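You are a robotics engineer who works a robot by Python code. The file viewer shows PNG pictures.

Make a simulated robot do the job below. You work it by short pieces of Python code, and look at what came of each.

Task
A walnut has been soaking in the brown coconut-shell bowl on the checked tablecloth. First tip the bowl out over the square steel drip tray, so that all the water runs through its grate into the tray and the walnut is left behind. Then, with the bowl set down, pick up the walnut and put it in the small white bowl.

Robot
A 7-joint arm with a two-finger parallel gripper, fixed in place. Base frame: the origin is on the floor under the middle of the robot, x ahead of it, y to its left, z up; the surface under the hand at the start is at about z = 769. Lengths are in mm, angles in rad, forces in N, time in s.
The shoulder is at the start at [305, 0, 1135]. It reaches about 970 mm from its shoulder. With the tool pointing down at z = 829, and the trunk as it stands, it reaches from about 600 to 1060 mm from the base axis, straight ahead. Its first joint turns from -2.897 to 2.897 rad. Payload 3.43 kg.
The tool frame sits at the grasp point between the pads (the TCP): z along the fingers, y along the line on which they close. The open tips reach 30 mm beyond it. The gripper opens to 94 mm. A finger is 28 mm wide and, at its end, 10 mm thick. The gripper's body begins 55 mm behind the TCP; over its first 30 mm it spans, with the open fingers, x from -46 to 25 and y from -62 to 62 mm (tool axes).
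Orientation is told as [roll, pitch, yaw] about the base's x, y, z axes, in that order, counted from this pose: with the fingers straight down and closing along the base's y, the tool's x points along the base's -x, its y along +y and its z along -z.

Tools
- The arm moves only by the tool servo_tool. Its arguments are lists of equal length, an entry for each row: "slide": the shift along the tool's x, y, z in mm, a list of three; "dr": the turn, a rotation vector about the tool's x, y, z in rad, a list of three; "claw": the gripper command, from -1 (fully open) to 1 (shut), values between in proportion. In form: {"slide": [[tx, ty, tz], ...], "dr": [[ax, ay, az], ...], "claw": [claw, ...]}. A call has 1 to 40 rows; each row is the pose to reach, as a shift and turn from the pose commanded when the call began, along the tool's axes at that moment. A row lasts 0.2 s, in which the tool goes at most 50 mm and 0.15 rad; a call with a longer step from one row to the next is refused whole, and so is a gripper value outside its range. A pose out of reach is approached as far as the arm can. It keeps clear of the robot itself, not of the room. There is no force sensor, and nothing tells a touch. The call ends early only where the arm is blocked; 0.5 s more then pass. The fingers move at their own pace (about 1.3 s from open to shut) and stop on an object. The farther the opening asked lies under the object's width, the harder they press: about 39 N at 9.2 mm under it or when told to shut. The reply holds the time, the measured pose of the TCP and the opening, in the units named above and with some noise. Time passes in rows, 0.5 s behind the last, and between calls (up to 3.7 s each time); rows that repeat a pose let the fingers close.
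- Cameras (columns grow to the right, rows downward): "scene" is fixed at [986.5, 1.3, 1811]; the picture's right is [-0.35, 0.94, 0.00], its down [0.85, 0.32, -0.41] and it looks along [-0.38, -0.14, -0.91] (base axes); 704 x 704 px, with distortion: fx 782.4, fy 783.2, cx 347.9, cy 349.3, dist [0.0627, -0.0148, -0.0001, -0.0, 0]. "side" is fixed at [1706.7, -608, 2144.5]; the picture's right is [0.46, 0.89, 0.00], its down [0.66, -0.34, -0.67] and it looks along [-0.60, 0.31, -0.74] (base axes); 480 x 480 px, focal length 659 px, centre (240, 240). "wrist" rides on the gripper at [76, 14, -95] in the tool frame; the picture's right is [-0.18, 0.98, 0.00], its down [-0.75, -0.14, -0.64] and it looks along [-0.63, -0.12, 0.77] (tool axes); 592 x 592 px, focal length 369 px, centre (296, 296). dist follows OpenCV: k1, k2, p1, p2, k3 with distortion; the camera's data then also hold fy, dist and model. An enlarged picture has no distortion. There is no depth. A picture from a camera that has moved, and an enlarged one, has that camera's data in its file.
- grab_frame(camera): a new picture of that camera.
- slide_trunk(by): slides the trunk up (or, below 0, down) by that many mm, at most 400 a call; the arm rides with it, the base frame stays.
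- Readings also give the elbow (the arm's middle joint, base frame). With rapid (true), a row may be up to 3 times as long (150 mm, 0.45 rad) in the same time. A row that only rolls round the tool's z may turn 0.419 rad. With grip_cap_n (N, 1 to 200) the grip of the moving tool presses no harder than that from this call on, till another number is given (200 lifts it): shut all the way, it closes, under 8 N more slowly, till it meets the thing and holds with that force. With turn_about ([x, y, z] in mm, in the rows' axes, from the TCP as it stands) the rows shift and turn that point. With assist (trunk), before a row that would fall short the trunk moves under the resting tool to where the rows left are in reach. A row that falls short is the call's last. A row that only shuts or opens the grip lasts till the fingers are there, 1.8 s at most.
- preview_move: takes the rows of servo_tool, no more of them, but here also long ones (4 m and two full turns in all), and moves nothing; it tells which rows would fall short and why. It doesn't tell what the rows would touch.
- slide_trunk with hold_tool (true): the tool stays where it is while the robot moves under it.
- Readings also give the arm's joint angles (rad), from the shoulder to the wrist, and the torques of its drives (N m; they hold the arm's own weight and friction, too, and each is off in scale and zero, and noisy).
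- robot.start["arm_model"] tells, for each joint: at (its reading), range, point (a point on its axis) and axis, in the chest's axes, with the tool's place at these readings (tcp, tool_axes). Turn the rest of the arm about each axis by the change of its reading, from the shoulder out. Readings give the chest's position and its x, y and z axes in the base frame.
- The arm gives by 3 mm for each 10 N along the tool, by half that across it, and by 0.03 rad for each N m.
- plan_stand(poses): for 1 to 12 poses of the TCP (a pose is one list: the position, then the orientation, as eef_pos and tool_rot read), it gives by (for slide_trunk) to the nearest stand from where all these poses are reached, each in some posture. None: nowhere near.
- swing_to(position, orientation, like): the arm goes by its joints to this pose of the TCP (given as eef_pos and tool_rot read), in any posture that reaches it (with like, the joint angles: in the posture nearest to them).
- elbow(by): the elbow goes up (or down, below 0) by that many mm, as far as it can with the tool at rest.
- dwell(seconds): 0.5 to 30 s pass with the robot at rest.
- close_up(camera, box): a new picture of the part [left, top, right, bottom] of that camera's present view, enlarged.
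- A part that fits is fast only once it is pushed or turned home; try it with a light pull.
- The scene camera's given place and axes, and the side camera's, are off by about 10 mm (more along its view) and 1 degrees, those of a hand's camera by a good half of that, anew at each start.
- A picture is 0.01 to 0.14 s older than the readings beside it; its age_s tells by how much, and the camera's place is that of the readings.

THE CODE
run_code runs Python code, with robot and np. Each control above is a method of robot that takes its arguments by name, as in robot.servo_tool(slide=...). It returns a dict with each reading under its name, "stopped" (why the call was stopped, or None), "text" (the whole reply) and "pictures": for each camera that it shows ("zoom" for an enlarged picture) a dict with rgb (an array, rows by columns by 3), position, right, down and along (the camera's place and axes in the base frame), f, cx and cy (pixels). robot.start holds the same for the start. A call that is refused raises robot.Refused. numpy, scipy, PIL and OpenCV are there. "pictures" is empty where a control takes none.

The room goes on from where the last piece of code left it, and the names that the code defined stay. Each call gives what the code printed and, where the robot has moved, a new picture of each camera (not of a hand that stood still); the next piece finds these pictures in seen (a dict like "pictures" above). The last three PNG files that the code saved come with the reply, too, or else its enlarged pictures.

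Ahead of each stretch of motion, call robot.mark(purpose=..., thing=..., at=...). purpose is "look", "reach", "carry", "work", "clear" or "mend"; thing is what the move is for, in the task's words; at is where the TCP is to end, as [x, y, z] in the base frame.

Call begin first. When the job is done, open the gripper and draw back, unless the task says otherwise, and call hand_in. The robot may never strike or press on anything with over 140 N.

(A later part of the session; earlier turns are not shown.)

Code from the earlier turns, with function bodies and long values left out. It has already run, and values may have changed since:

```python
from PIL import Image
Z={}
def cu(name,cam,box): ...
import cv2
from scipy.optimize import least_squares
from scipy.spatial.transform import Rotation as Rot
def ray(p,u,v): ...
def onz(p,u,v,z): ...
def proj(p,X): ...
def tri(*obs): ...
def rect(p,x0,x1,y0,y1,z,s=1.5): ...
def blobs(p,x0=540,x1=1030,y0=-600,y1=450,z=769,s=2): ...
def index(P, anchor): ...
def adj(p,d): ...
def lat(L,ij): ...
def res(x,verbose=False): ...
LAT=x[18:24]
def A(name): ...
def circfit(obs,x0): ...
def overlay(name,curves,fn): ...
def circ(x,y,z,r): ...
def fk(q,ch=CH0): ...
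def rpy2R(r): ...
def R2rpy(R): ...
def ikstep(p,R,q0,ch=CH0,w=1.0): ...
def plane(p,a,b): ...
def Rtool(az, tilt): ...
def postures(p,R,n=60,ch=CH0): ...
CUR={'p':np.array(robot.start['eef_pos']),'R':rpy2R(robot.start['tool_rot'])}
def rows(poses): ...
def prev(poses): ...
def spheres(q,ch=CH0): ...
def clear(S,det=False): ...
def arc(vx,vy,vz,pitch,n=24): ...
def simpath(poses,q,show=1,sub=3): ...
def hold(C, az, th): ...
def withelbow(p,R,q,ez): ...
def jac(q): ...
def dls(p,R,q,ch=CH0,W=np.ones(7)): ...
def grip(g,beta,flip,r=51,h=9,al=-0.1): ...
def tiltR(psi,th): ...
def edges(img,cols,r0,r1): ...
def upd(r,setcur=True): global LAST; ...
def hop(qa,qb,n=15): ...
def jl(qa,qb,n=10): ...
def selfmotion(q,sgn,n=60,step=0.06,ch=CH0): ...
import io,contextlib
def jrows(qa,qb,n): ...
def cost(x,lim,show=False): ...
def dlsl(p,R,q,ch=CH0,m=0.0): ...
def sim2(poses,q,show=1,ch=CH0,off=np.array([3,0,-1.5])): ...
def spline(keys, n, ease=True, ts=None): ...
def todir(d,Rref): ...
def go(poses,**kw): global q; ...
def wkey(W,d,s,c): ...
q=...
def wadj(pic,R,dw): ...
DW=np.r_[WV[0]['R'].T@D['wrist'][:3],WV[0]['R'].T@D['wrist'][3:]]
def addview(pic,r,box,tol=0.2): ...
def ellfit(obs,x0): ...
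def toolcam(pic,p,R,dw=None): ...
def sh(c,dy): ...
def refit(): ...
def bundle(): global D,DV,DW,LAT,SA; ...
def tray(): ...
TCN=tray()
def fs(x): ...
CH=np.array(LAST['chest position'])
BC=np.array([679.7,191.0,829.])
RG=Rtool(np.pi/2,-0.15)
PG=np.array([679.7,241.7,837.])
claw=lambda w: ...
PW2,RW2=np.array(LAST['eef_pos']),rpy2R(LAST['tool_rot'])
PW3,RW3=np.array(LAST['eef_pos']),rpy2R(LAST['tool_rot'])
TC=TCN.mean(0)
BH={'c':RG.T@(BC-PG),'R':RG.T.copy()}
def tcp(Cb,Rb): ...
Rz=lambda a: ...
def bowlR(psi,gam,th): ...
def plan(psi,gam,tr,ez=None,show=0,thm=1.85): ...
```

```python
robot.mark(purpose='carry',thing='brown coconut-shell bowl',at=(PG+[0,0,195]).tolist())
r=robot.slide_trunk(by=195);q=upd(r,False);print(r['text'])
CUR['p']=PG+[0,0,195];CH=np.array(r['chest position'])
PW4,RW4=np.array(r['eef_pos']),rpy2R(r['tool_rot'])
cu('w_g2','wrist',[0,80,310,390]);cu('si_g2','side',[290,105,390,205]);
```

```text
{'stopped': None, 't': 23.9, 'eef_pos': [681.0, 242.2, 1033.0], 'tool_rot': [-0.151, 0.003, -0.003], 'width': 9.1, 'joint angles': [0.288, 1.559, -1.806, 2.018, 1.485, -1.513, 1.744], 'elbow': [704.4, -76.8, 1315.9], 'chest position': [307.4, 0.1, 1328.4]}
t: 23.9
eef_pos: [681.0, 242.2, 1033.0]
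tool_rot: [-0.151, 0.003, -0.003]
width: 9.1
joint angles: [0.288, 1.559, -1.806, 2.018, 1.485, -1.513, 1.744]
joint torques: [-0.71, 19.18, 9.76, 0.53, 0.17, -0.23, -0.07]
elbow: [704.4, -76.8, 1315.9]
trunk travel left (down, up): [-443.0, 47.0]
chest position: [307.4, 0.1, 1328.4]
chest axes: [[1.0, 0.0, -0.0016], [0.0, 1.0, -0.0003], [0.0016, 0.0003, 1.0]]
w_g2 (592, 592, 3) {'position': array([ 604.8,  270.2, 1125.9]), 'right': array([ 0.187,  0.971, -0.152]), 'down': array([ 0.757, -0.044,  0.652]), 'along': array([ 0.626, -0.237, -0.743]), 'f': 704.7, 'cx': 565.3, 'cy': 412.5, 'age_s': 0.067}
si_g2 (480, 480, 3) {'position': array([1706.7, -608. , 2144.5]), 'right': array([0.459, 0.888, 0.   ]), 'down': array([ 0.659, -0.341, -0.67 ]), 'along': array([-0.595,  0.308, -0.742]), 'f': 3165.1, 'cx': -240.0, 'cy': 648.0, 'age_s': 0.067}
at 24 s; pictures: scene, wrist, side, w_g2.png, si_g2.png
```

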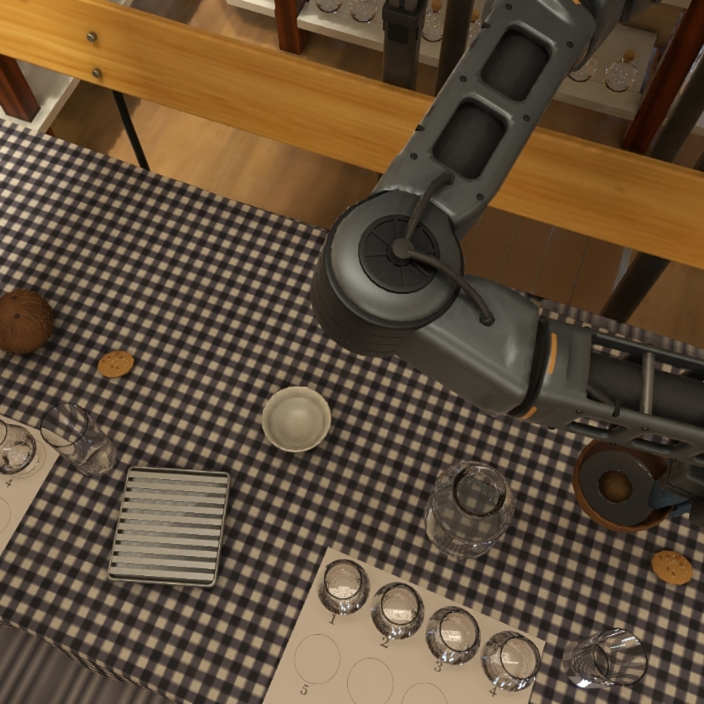

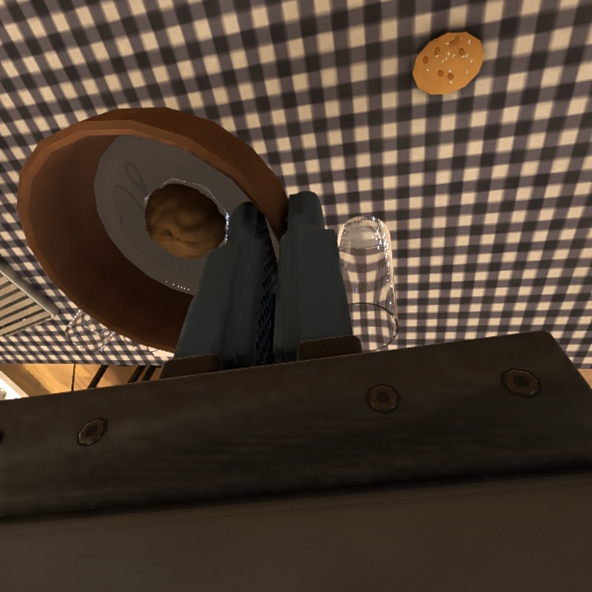

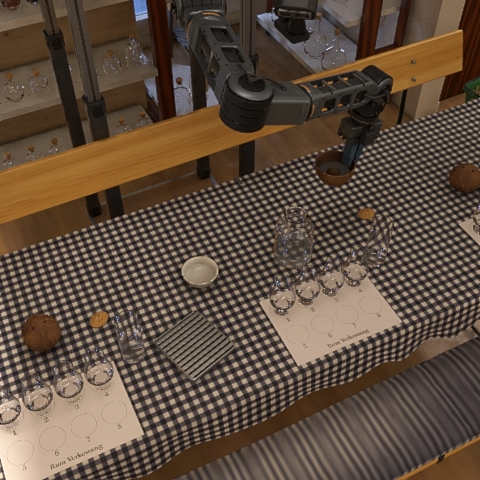

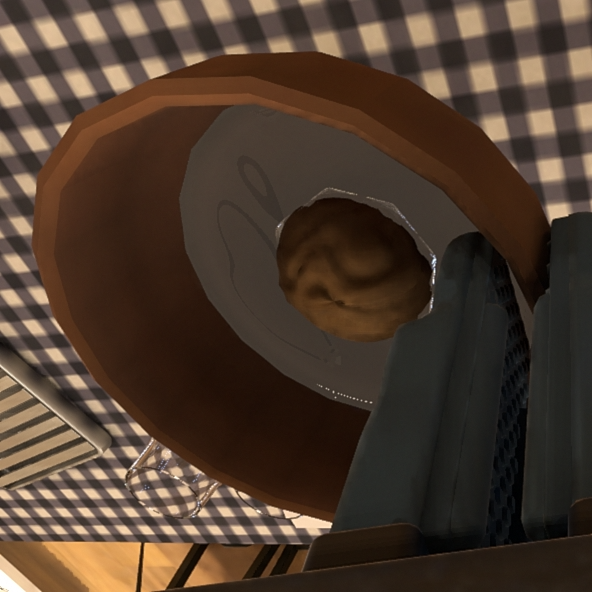

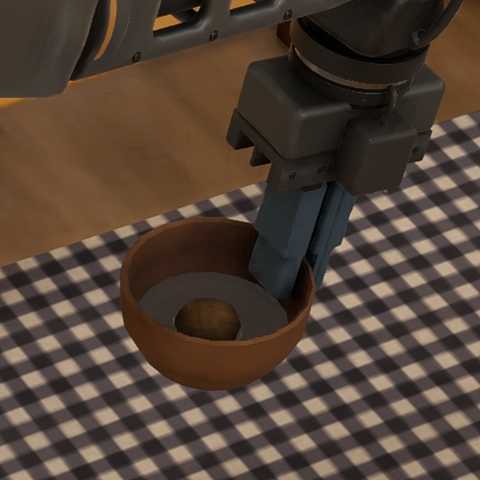

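```python
cu('sc_g2','scene',[560,410,704,554]);cu('si_g3','side',[305,135,365,195])
# image-based comparison of the wrist view before and after the grip
a=cv2.cvtColor(Z['w_g0']['rgb'],cv2.COLOR_RGB2GRAY);b=cv2.cvtColor(Z['w_g2']['rgb'],cv2.COLOR_RGB2GRAY)
g=lambda im:(255*np.clip(im/140.,0,1)**0.6).astype(np.uint8)
Image.fromarray(np.hstack([g(Z['w_g0']['rgb']),g(Z['w_g2']['rgb'])])).resize((1776,888),Image.BICUBIC).save('o1.png')
Image.fromarray(Z['sc_g2']['rgb']).save('sc_g2.png');Image.fromarray(Z['si_g3']['rgb']).resize((960,960),Image.BICUBIC).save('si_g3.png')
```

```text
sc_g2 (704, 704, 3) {'position': array([ 986.5,    1.3, 1811. ]), 'right': array([-0.352,  0.936,  0.   ]), 'down': array([ 0.855,  0.321, -0.408]), 'along': array([-0.382, -0.143, -0.913]), 'f': 3855.8, 'cx': -1033.0, 'cy': -295.5, 'age_s': 0.093}
si_g3 (480, 480, 3) {'position': array([1706.7, -608. , 2144.5]), 'right': array([0.459, 0.888, 0.   ]), 'down': array([ 0.659, -0.341, -0.67 ]), 'along': array([-0.595,  0.308, -0.742]), 'f': 5275.2, 'cx': -520.0, 'cy': 840.0, 'age_s': 0.067}
at 24 s; pictures: o1.png, sc_g2.png, si_g3.png
```

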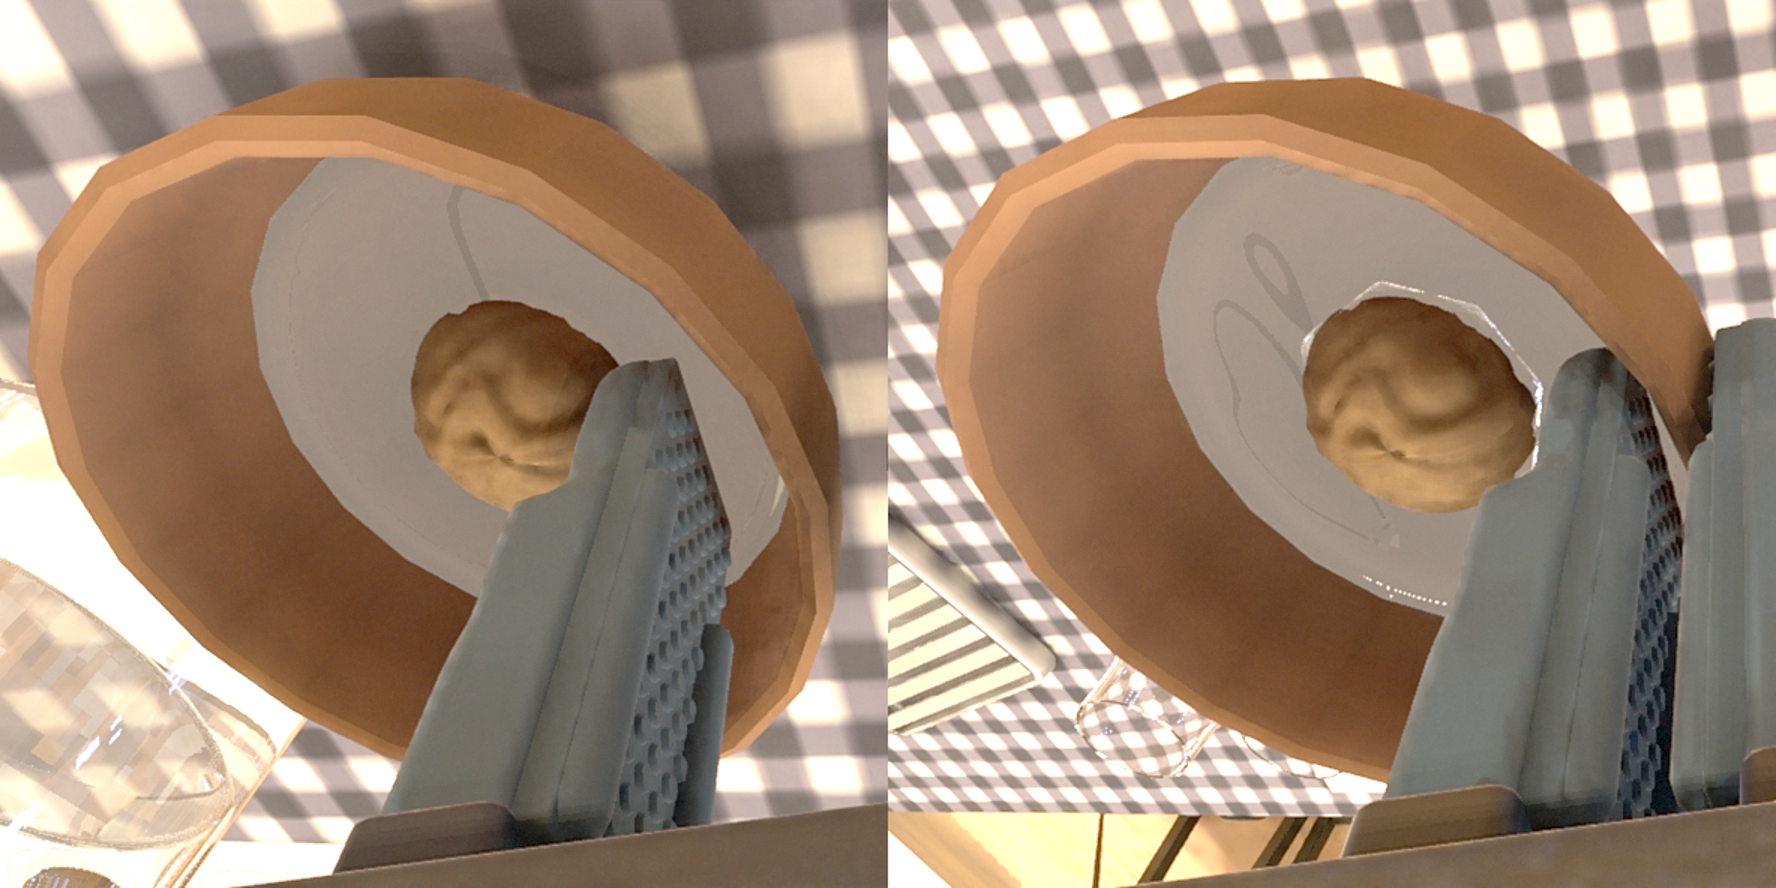

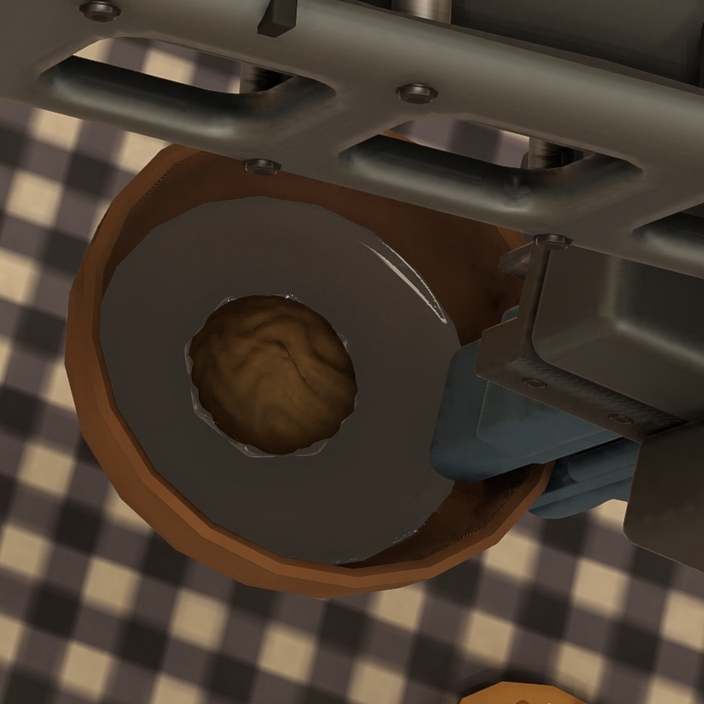

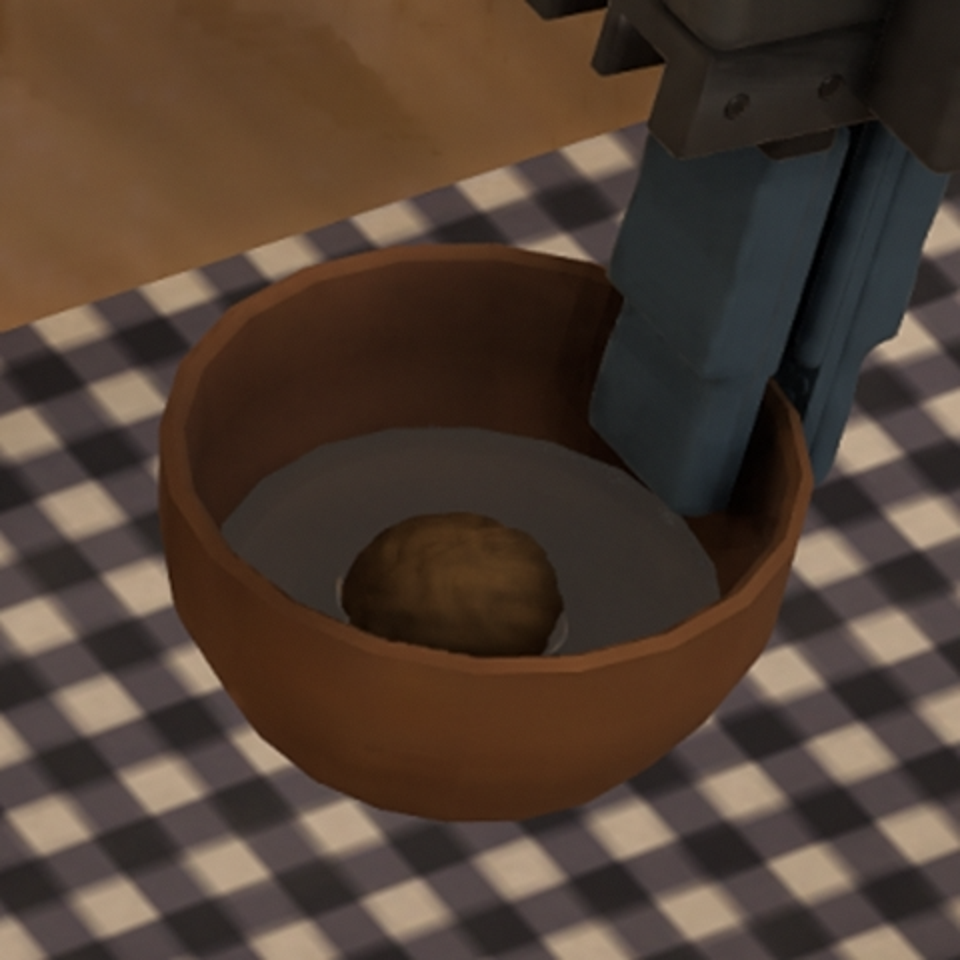

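```python
cb=wadj(Z['w_g0'],RW2,DW);ca=wadj(Z['w_g2'],RW4,DW)
bef=[(46,276),(104,194),(222,139),(362,138),(529,187),(120,563),(200,650),(304,716),(468,78),(601,121)];aft=[(65,280),(119,198),(238,143),(374,140),(538,188),(142,570),(220,655),(322,721),(476,78),(609,120)]
zz=[829]*8+[808,808]
X=np.array([onz(cb,u/1.5,v/1.5,z) for (u,v),z in zip(bef,zz)]);print(np.c_[X,np.hypot(X[:,0]-679.7,X[:,1]-191)])
Xt=(X-PW2)@RW2;g0=np.array([0,0,19.])
def f(x):
    Y=(Xt-g0)@Rot.from_rotvec(x[3:]).as_matrix().T+g0+x[:3]
    return np.r_[((proj(ca,PW4+Y@RW4.T)-np.array(aft)/1.5)/1.5).ravel(),x[:3]/1.5,x[3:]/0.05]
s=least_squares(f,np.zeros(6));print(s.x,s.fun[:20].round(1));dR=Rot.from_rotvec(s.x[3:]).as_matrix()
BH={'c':dR@(RW2.T@(BC-PW2)-g0)+g0+s.x[:3],'R':dR@RW2.T};print(BH)
def bowl_now(p,R):return p+R@BH['c'],R@BH['R']
def bcirc(C,Rb,r,h):return C+circ(0,0,h,r)@Rb.T
Cb,Rb=bowl_now(PW4,RW4);print(Cb,Rb[:,2])
PROF=[(52,-1.5),(49,-21),(41,-37),(33,-48),(20,-58.5)]
overlay('si_g3',[bcirc(Cb,Rb,r,h) for r,h in PROF]+[bcirc(Cb,Rb,47.8,-0.6)],'o1.png');overlay('sc_g2',[bcirc(Cb,Rb,r,h) for r,h in PROF]+[bcirc(Cb,Rb,47.8,-0.6)],'o2.png')
```

```text
[[641.058 160.268 829.     49.373]
 [633.898 173.947 829.     48.874]
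 [630.907 190.81  829.     48.793]
 [633.074 205.69  829.     48.886]
 [640.    220.797 829.     49.638]
 [680.373 140.173 829.     50.832]
 [697.092 142.027 829.     51.97 ]
 [711.73  151.421 829.     50.916]
 [633.368 207.525 808.     49.191]
 [640.07  221.269 808.     49.868]]
[ 0.851  0.948  0.092 -0.003 -0.005 -0.017] [-0.1  1.3  0.7  0.9 -1.1 -0.  -0.4 -0.3  0.2 -1.3 -0.9 -0.8 -0.3 -0.3  0.2 -0.7  1.   0.9  0.6  0.2]
{'c': array([  1.054, -48.079,  17.247]), 'R': array([[-1.   ,  0.021,  0.003],
       [ 0.02 ,  0.988, -0.152],
       [-0.006, -0.152, -0.988]])}
[ 679.766  192.077 1023.185] [-0.    -0.002  1.   ]
at 24 s; pictures: o1.png, o2.png
```

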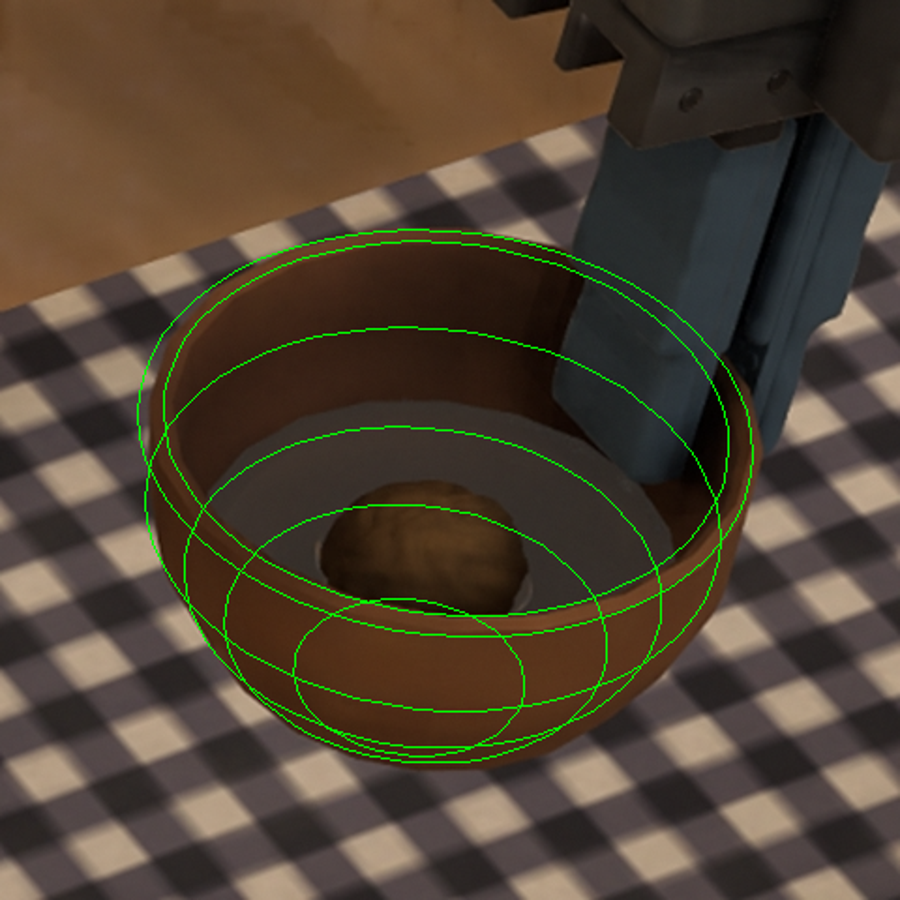

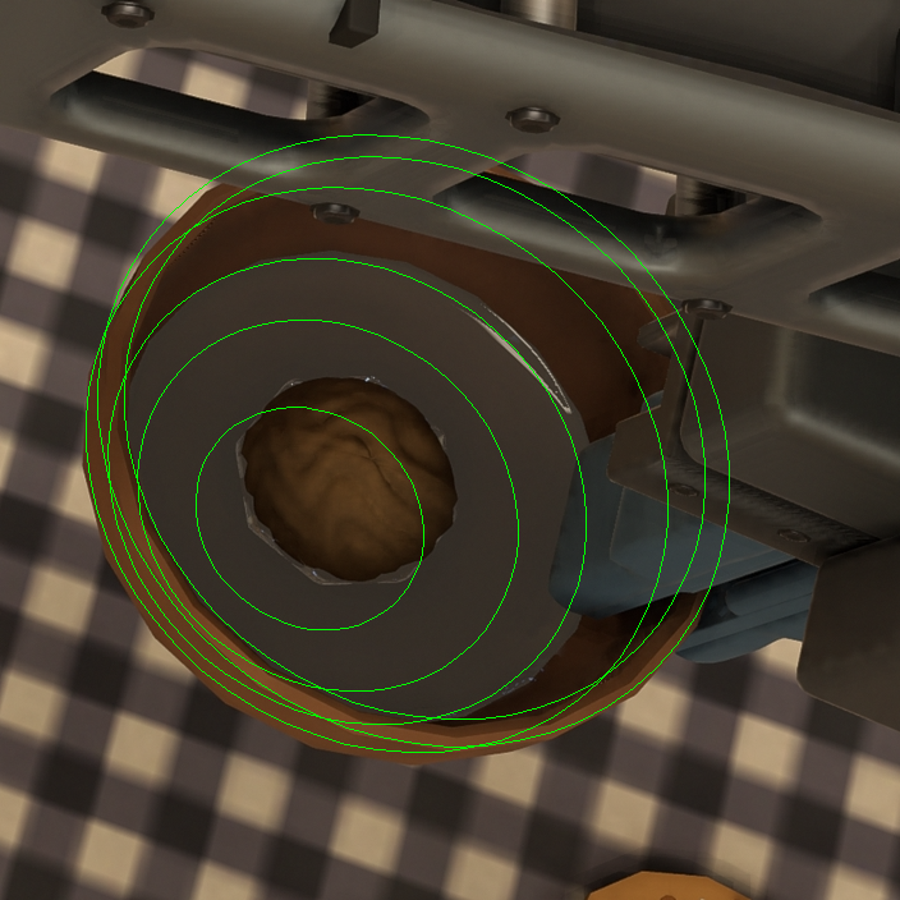

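```python
PROF=np.array([(50,0),(52.3,-2),(49.8,-21),(42.5,-37),(34.5,-48),(22,-58.8)])
PSI=np.radians(187);dP=np.array([np.cos(PSI),np.sin(PSI),0])
def pour(th,s,gap,zg=None):
    # bowl tilted th toward dP; its inner lip s along dP from the tray's centre; lowest point gap above the grate
    zg=TC[2] if zg is None else zg
    Rb=bowlR(PSI,np.pi,th);low=(-PROF[:,0]*np.sin(th)+PROF[:,1]*np.cos(th)).min()
    Cb=np.r_[TC[:2]+dP[:2]*(s-48.5*np.cos(th)),zg+gap-low]
    return (*tcp(Cb,Rb),1)
def bclear(P_):
    S=np.array([[*(bowl_now(p,R)[0]-5*bowl_now(p,R)[1][:,2]),55] for p,R,c in P_]);return {k:round(float(v)) for k,v in clear(S,True).items()}
end=pour(0.22,12,16)
K=[(CUR['p'],CUR['R'],1),(*tcp([722,20,1026],Rz(-0.42)),1),(*tcp([825,-230,975],tiltR(PSI,0.05)@Rz(-1.15)),1),end]
P_=spline(K,26);t=prev(P_+[pour(th,-5,6) for th in np.arange(0.35,1.8,0.14)]);Q=sim2(P_,q,3,CH);print(bclear(P_),clear(np.vstack([spheres(x,CH)[:-1] for x in Q]),True))
sim2([pour(th,-5,6) for th in np.arange(0.35,1.8,0.14)],Q[-1],2,CH);
if 'every row' in t:
    robot.mark(purpose='carry',thing='brown coconut-shell bowl',at=end[0].round().tolist())
    go(P_)
```

```text
every row is in reach
1 [ 680.  231. 1034.] [ 0.32  1.56 -1.81  2.04  1.48 -1.51  1.76] e 0.0 [ 700.  -89. 1316.] carafe 172
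4 [ 698.  180. 1036.] [ 0.44  1.57 -1.82  2.06  1.49 -1.5   1.78] e 0.0 [ 686. -139. 1320.] carafe 155
7 [ 723.  111. 1037.] [ 0.61  1.59 -1.83  2.06  1.5  -1.49  1.78] e 0.0 [ 657. -200. 1326.] carafe 144
10 [ 756.   28. 1036.] [ 0.78  1.6  -1.83  2.    1.51 -1.47  1.75] e 0.0 [ 618. -257. 1331.] carafe 139
13 [ 793.  -65. 1027.] [ 0.92  1.59 -1.85  1.86  1.53 -1.44  1.7 ] e 0.0 [ 579. -298. 1327.] carafe 150
16 [ 833. -153. 1009.] [ 0.99  1.56 -1.86  1.63  1.54 -1.42  1.65] e 0.0 [ 559. -315. 1313.] t1 165
19 [ 873. -218.  985.] [ 0.97  1.5  -1.85  1.38  1.55 -1.38  1.61] e 0.0 [ 562. -311. 1292.] t1 175
22 [ 909. -260.  940.] [ 0.92  1.41 -1.84  1.12  1.54 -1.28  1.57] e 0.0 [ 574. -294. 1256.] left 141
25 [ 937. -284.  895.] [ 0.85  1.32 -1.82  0.88  1.54 -1.18  1.5 ] e 0.0 [ 589. -268. 1222.] left 106
26 [ 943. -288.  885.] [ 0.83  1.3  -1.8   0.81  1.54 -1.15  1.48] e 0.0 [ 594. -259. 1214.] left 100
{'carafe': 33, 'tall': 116, 'left': 75, 't1': 93, 't2': 115, 't3': 130, 't4': 143, 'white': 139, 'coco': 289, 'table': 34} {'carafe': np.float64(138.59185841784864), 'tall': np.float64(180.9173582597412), 'left': np.float64(100.03870822396843), 't1': np.float64(147.6453849253611), 't2': np.float64(180.20534252057368), 't3': np.float64(192.3827498378303), 't4': np.float64(204.21213232507966), 'white': np.float64(218.00719108925205), 'coco': np.float64(319.83978425351984), 'table': np.float64(153.90188293380277)}
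1 [ 955. -287.  882.] [ 0.88  1.29 -1.79  0.88  1.51 -1.02  1.51] e 0.0 [ 580. -272. 1208.] left 98
3 [ 940. -289.  890.] [ 1.1   1.26 -1.82  1.21  1.33 -0.76  1.66] e 0.0 [ 511. -323. 1199.] left 77
5 [ 919. -291.  895.] [ 1.29  1.18 -1.84  1.39  1.11 -0.5   1.75] e 0.0 [ 444. -344. 1167.] left 59
7 [ 894. -295.  897.] [ 1.46  1.05 -1.84  1.47  0.95 -0.25  1.71] e 0.0 [ 381. -338. 1120.] left 50
9 [ 867. -298.  896.] [ 1.56  0.99 -1.95  1.46  0.93  0.12  1.66] e 0.0 [ 344. -330. 1098.] left 53
11 [ 840. -301.  891.] [ 1.59  0.94 -2.04  1.35  0.85  0.54  1.69] e 0.0 [ 334. -316. 1078.] table 45
{'stopped': None, 't': 30.1, 'eef_pos': [948.2, -286.4, 884.9], 'tool_rot': [0.069, 0.009, -1.468], 'width': 9.1, 'joint angles': [0.826, 1.304, -1.787, 0.81, 1.534, -1.164, 1.485], 'elbow': [595.6, -254.0, 1209.1], 'chest position': [307.9, -0.2, 1325.1]}
err [1.924 2.079 1.291] [ 0.001 -0.002  0.   ]
at 30 s; pictures: scene, wrist, side
```

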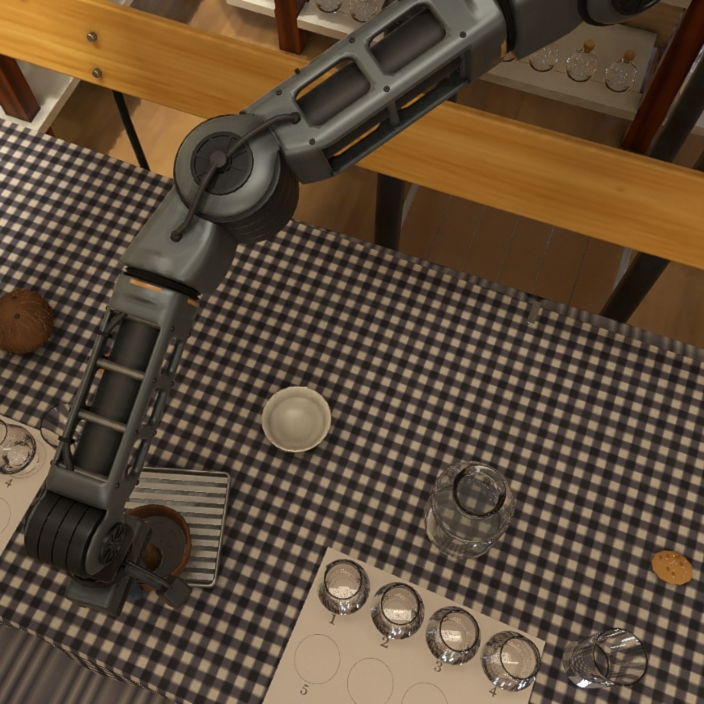

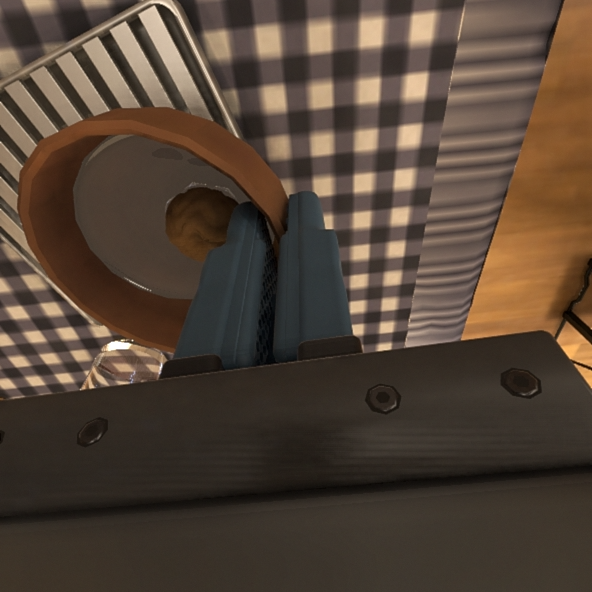

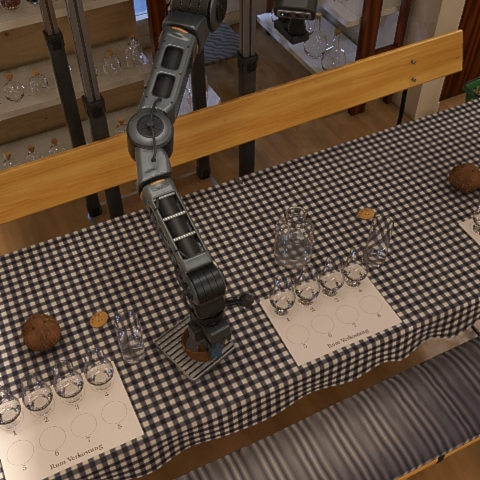

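```python
CH=np.array(LAST['chest position']);PW5,RW5=np.array(LAST['eef_pos']),rpy2R(LAST['tool_rot']);W5=seen['wrist']
addview(W5,LAST,(760,1040,-460,-160));bundle();TCN=tray()
cu('w_t5','wrist',[0,0,260,260]);cu('si_t5','side',[145,285,245,385])
w5=adj(wadj(Z['w_t5'],RW5,DW),DV[-1])
```

```text
n 15 17 median off [-1.142 -0.476]
scene 0.4159005128390538
side 0.18670243442137288
w 0.5182451860688762 [0.041 0.323 0.32  0.001 0.    0.003]
w 0.5427552329528051 [ 0.67  -0.067 -0.82  -0.    -0.001 -0.003]
w 0.37832745379782656 [-0.413 -0.012 -0.046  0.     0.    -0.001]
w 0.7433503653807128 [ 0.35   0.047  0.308 -0.    -0.     0.001]
[[-0.2, -1.7], [-2.1, 0.6], [0.2, -0.5], [0.3, -1.3], [0.5, 0.8], [-0.6, -1.1], [-0.0, 0.8], [-0.1, -0.3], [-4.1, -2.0], [-1.4, 1.8], [0.1, 2.8], [-0.1, 2.6], [3.7, -1.8], [61.5, 51.1], [45.9, 87.4], [0.7, -0.6], [0.2, -0.1], [1.1, -0.4], [-0.5, -2.2], [-5.2, 9.0], [-2.1, -1.8], [-1.1, 5.0]] [ 25.103  39.031  21.444 -63.638  13.985   0.674]
[[  -0.125   -2.219   11.472   -0.001    0.007    0.005]
 [  -8.739   -0.223  -12.509    0.005   -0.       0.001]
 [  -6.846    3.228    2.712   -0.006   -0.002    0.006]
 [ 785.15  -130.446   -0.026   24.377   24.322  769.163]]
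[[ 814.228 -380.212  781.44 ]
 [ 776.169 -253.499  783.341]
 [ 913.931 -211.785  784.204]
 [ 952.111 -340.06   784.323]] [ 864.11  -296.389  783.327]
w_t5 (592, 592, 3) {'position': array([ 948. , -210.4,  981.1]), 'right': array([ 0.994, -0.083,  0.066]), 'down': array([-0.106, -0.774,  0.625]), 'along': array([-0.001, -0.628, -0.778]), 'f': 840.2, 'cx': 674.0, 'cy': 674.0, 'age_s': 0.07}
si_t5 (480, 480, 3) {'position': array([1706.7, -608. , 2144.5]), 'right': array([0.459, 0.888, 0.   ]), 'down': array([ 0.659, -0.341, -0.67 ]), 'along': array([-0.595,  0.308, -0.742]), 'f': 3165.1, 'cx': 456.0, 'cy': -216.0, 'age_s': 0.07}
at 30 s; pictures: w_t5.png, si_t5.png
```

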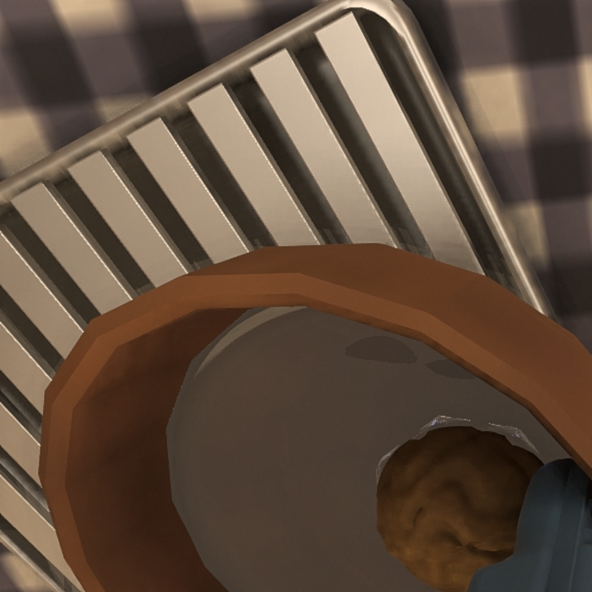

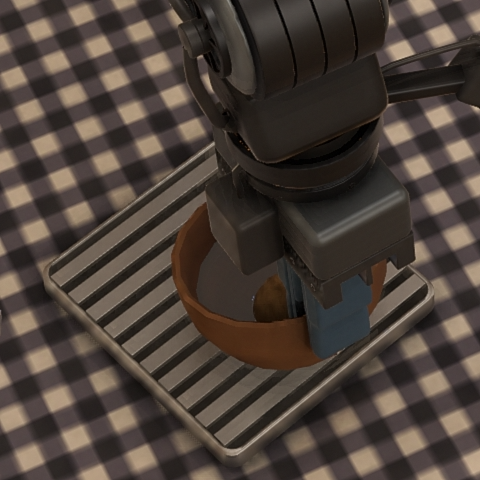

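```python
Rb=rpy2R([0.578,-1.134,-0.265])
with contextlib.redirect_stdout(io.StringIO()):bundle()
print(DW,LAT);TCN=tray();w5=adj(wadj(Z['w_t5'],RW5,DW),DV[-1])
for a,b in [((352,13),(541,596)),((314,34),(544,568)),((286,49),(549,546)),((250,69),(552,519)),((221,84),(555,498)),((187,103),(559,470))]:print(tri((w5,*a),(A('sc_tray'),*b)))
for a,b in [((421,369),(541,596)),((400,353),(544,568)),((379,338),(549,546)),((360,322),(552,519)),((67,63),(604,146)),((87,80),(602,171))]:print(tri((A('si_tray2'),*a),(A('sc_tray'),*b)))
print(bowl_now(PW5,RW5))
```

```text
[-7.176  3.251  1.515 -0.006 -0.001  0.006] [ 785.053 -130.402   -0.026   24.374   24.325  770.191]
[[ 813.998 -380.217  782.491]
 [ 776.034 -253.465  784.497]
 [ 913.754 -211.804  785.335]
 [ 951.885 -340.093  785.397]] [ 863.918 -296.395  784.43 ]
(array([ 908.162, -214.638,  780.827]), [np.float64(0.4), np.float64(0.4)])
(array([ 900.752, -216.917,  782.401]), [np.float64(0.5), np.float64(0.5)])
(array([ 894.409, -218.588,  780.615]), [np.float64(0.5), np.float64(0.5)])
(array([ 887.18 , -220.809,  781.978]), [np.float64(0.5), np.float64(0.5)])
(array([ 881.446, -222.395,  783.105]), [np.float64(0.6), np.float64(0.6)])
(array([ 873.691, -224.746,  782.499]), [np.float64(0.5), np.float64(0.5)])
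(array([ 909.223, -212.59 ,  788.987]), [np.float64(0.2), np.float64(0.2)])
(array([ 901.88 , -215.072,  788.168]), [np.float64(0.5), np.float64(0.5)])
(array([ 895.186, -217.03 ,  786.904]), [np.float64(0.1), np.float64(0.1)])
(array([ 888.107, -219.265,  786.425]), [np.float64(0.3), np.float64(0.3)])
(array([ 780.991, -251.424,  786.102]), [np.float64(0.3), np.float64(0.3)])
(array([ 788.171, -248.913,  785.754]), [np.float64(0.2), np.float64(0.2)])
(array([ 901.544, -289.968,  864.39 ]), array([[ 0.122,  0.968, -0.218],
       [-0.993,  0.119, -0.028],
       [-0.001,  0.22 ,  0.975]]))
at 30 s; pictures: none, as the robot has not moved
```

```python
TC=np.array([864.0,-296.4,785.])
ths=np.r_[0.27,0.35,0.43,0.5,0.55,np.linspace(0.58,1.12,22)]
P_=[pour(th,np.interp(th,[0.22,0.55,1.12],[12,0,-6]),np.interp(th,[0.22,0.55,1.12],[16,7,5])) for th in ths]
t=prev(P_);Q=sim2(P_,q,5,CH)
if 'every row' in t:
    robot.mark(purpose='work',thing='tip the brown bowl out over the drip tray',at=P_[-1][0].round().tolist())
    go(P_);cu('w_p1','wrist',[0,40,340,380]);cu('si_p1','side',[130,270,260,400]);cu('sc_p1','scene',[80,440,250,610])
```

```text
every row is in reach
1 [ 943. -288.  886.] [ 0.88  1.3  -1.79  0.89  1.51 -1.12  1.52] e 0.0 [ 582. -274. 1212.] left 97
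6 [ 938. -289.  890.] [ 1.09  1.27 -1.81  1.19  1.34 -0.82  1.65] e 0.0 [ 516. -321. 1198.] left 78
11 [ 931. -290.  892.] [ 1.18  1.24 -1.81  1.29  1.25 -0.7   1.7 ] e 0.0 [ 486. -334. 1186.] left 69
16 [ 923. -291.  894.] [ 1.26  1.2  -1.82  1.37  1.15 -0.59  1.73] e 0.0 [ 456. -342. 1170.] left 62
21 [ 913. -292.  895.] [ 1.34  1.14 -1.81  1.43  1.05 -0.48  1.74] e 0.0 [ 426. -344. 1150.] left 56
26 [ 903. -293.  895.] [ 1.41  1.08 -1.81  1.46  0.98 -0.37  1.72] e 0.0 [ 398. -340. 1127.] left 52
27 [ 901. -294.  895.] [ 1.43  1.06 -1.82  1.47  0.98 -0.34  1.71] e 0.0 [ 393. -339. 1123.] left 51
{'stopped': None, 't': 35.9, 'eef_pos': [905.3, -294.3, 894.8], 'tool_rot': [0.966, 0.022, -1.458], 'width': 8.8, 'joint angles': [1.414, 1.077, -1.824, 1.457, 0.97, -0.328, 1.737], 'elbow': [396.4, -338.3, 1129.2], 'chest position': [307.9, -0.2, 1326.2]}
err [ 1.13  -0.688  1.084] [ 0.002  0.001 -0.003]
w_p1 (592, 592, 3) {'position': array([ 827.7, -227.1,  964. ]), 'right': array([ 0.577, -0.138,  0.805]), 'down': array([-0.518, -0.824,  0.23 ]), 'along': array([ 0.631, -0.55 , -0.547]), 'f': 642.5, 'cx': 515.4, 'cy': 445.7, 'age_s': 0.091}
si_p1 (480, 480, 3) {'position': array([1706.7, -608. , 2144.5]), 'right': array([0.459, 0.888, 0.   ]), 'down': array([ 0.659, -0.341, -0.67 ]), 'along': array([-0.595,  0.308, -0.742]), 'f': 2434.7, 'cx': 406.2, 'cy': -110.8, 'age_s': 0.069}
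sc_p1 (704, 704, 3) {'position': array([ 986.5,    1.3, 1811. ]), 'right': array([-0.352,  0.936,  0.   ]), 'down': array([ 0.855,  0.321, -0.408]), 'along': array([-0.382, -0.143, -0.913]), 'f': 3265.9, 'cx': 1109.6, 'cy': -375.1, 'age_s': 0.075}
at 37 s; pictures: scene, wrist, side, w_p1.png, si_p1.png, sc_p1.png
```

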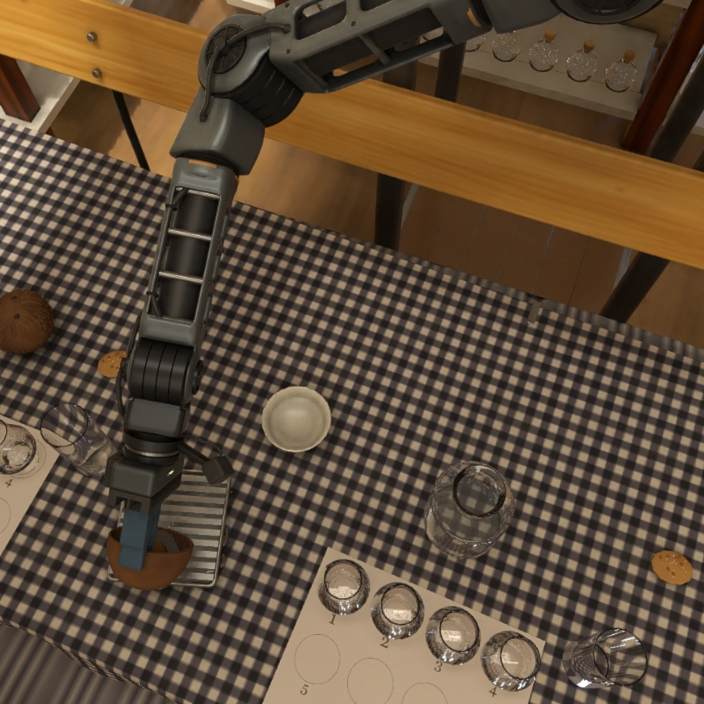

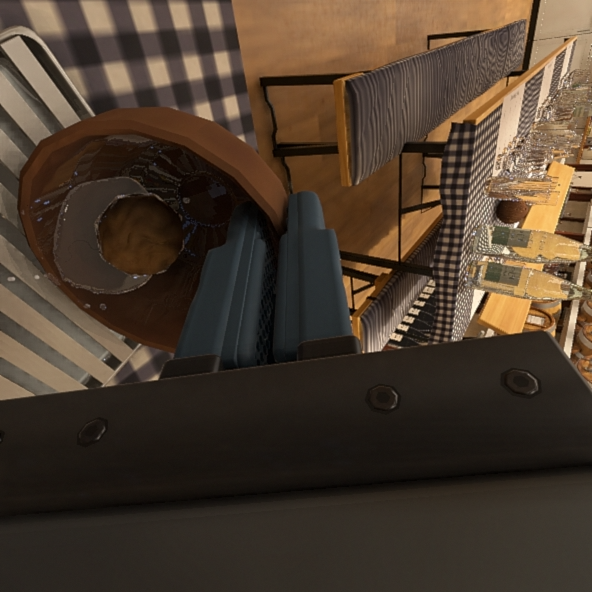

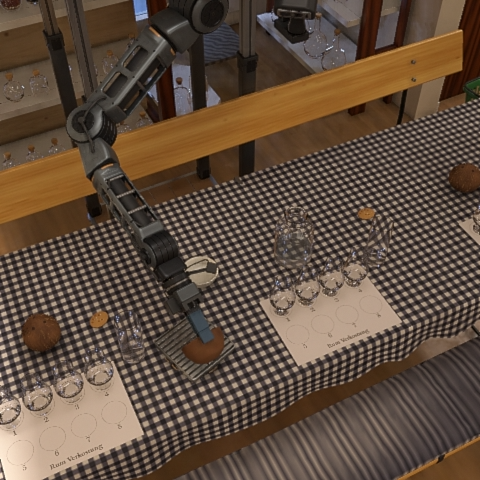

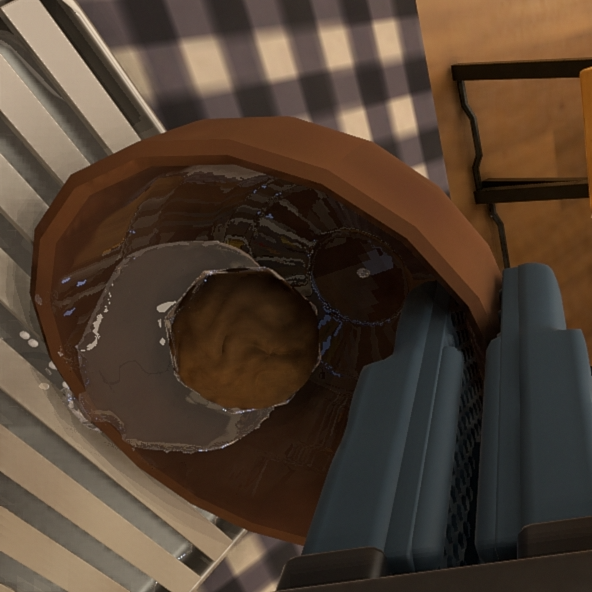

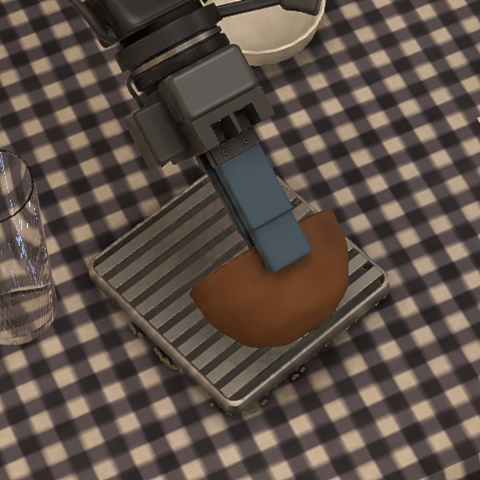

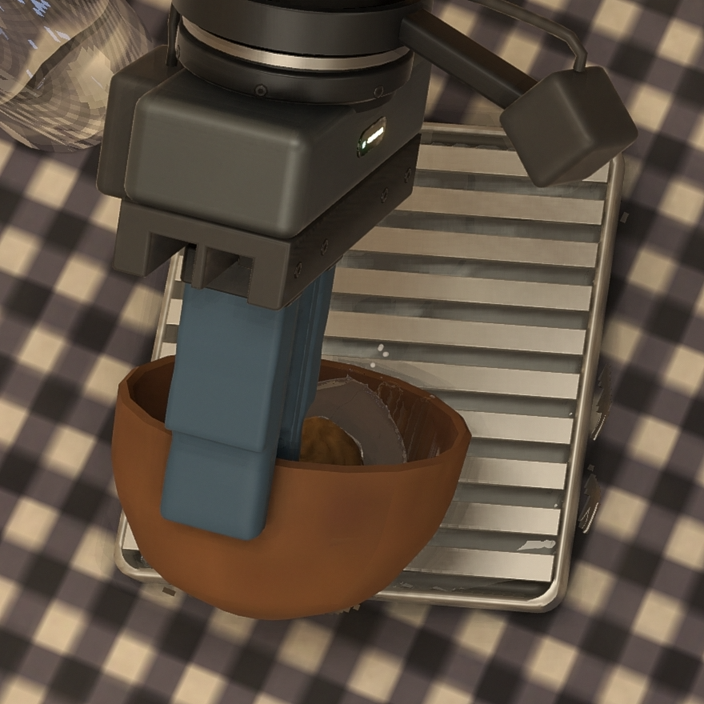

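```python
CH=np.array(LAST['chest position']);PW6,RW6=np.array(LAST['eef_pos']),rpy2R(LAST['tool_rot'])
cu('sc_d1','scene',[170,510,260,600]);cu('si_d1','side',[150,330,230,390]);cu('w_d1','wrist',[0,150,200,400])
for n in('sc_d1','si_d1','w_d1'):Image.fromarray(g(Z[n]['rgb']) if n=='w_d1' else Z[n]['rgb']).resize((900,int(900*Z[n]['rgb'].shape[0]/Z[n]['rgb'].shape[1])),Image.BICUBIC).save(n+'.png')
```

```text
sc_d1 (704, 704, 3) {'position': array([ 986.5,    1.3, 1811. ]), 'right': array([-0.352,  0.936,  0.   ]), 'down': array([ 0.855,  0.321, -0.408]), 'along': array([-0.382, -0.143, -0.913]), 'f': 6149.2, 'cx': 1390.3, 'cy': -1252.9, 'age_s': 0.095}
si_d1 (480, 480, 3) {'position': array([1706.7, -608. , 2144.5]), 'right': array([0.459, 0.888, 0.   ]), 'down': array([ 0.659, -0.341, -0.67 ]), 'along': array([-0.595,  0.308, -0.742]), 'f': 3956.4, 'cx': 540.0, 'cy': -480.0, 'age_s': 0.069}
w_d1 (592, 592, 3) {'position': array([ 827.8, -227. ,  964. ]), 'right': array([ 0.578, -0.137,  0.804]), 'down': array([-0.517, -0.824,  0.231]), 'along': array([ 0.631, -0.55 , -0.547]), 'f': 873.8, 'cx': 700.9, 'cy': 345.7, 'age_s': 0.069}
at 38 s; pictures: sc_d1.png, si_d1.png, w_d1.png
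```

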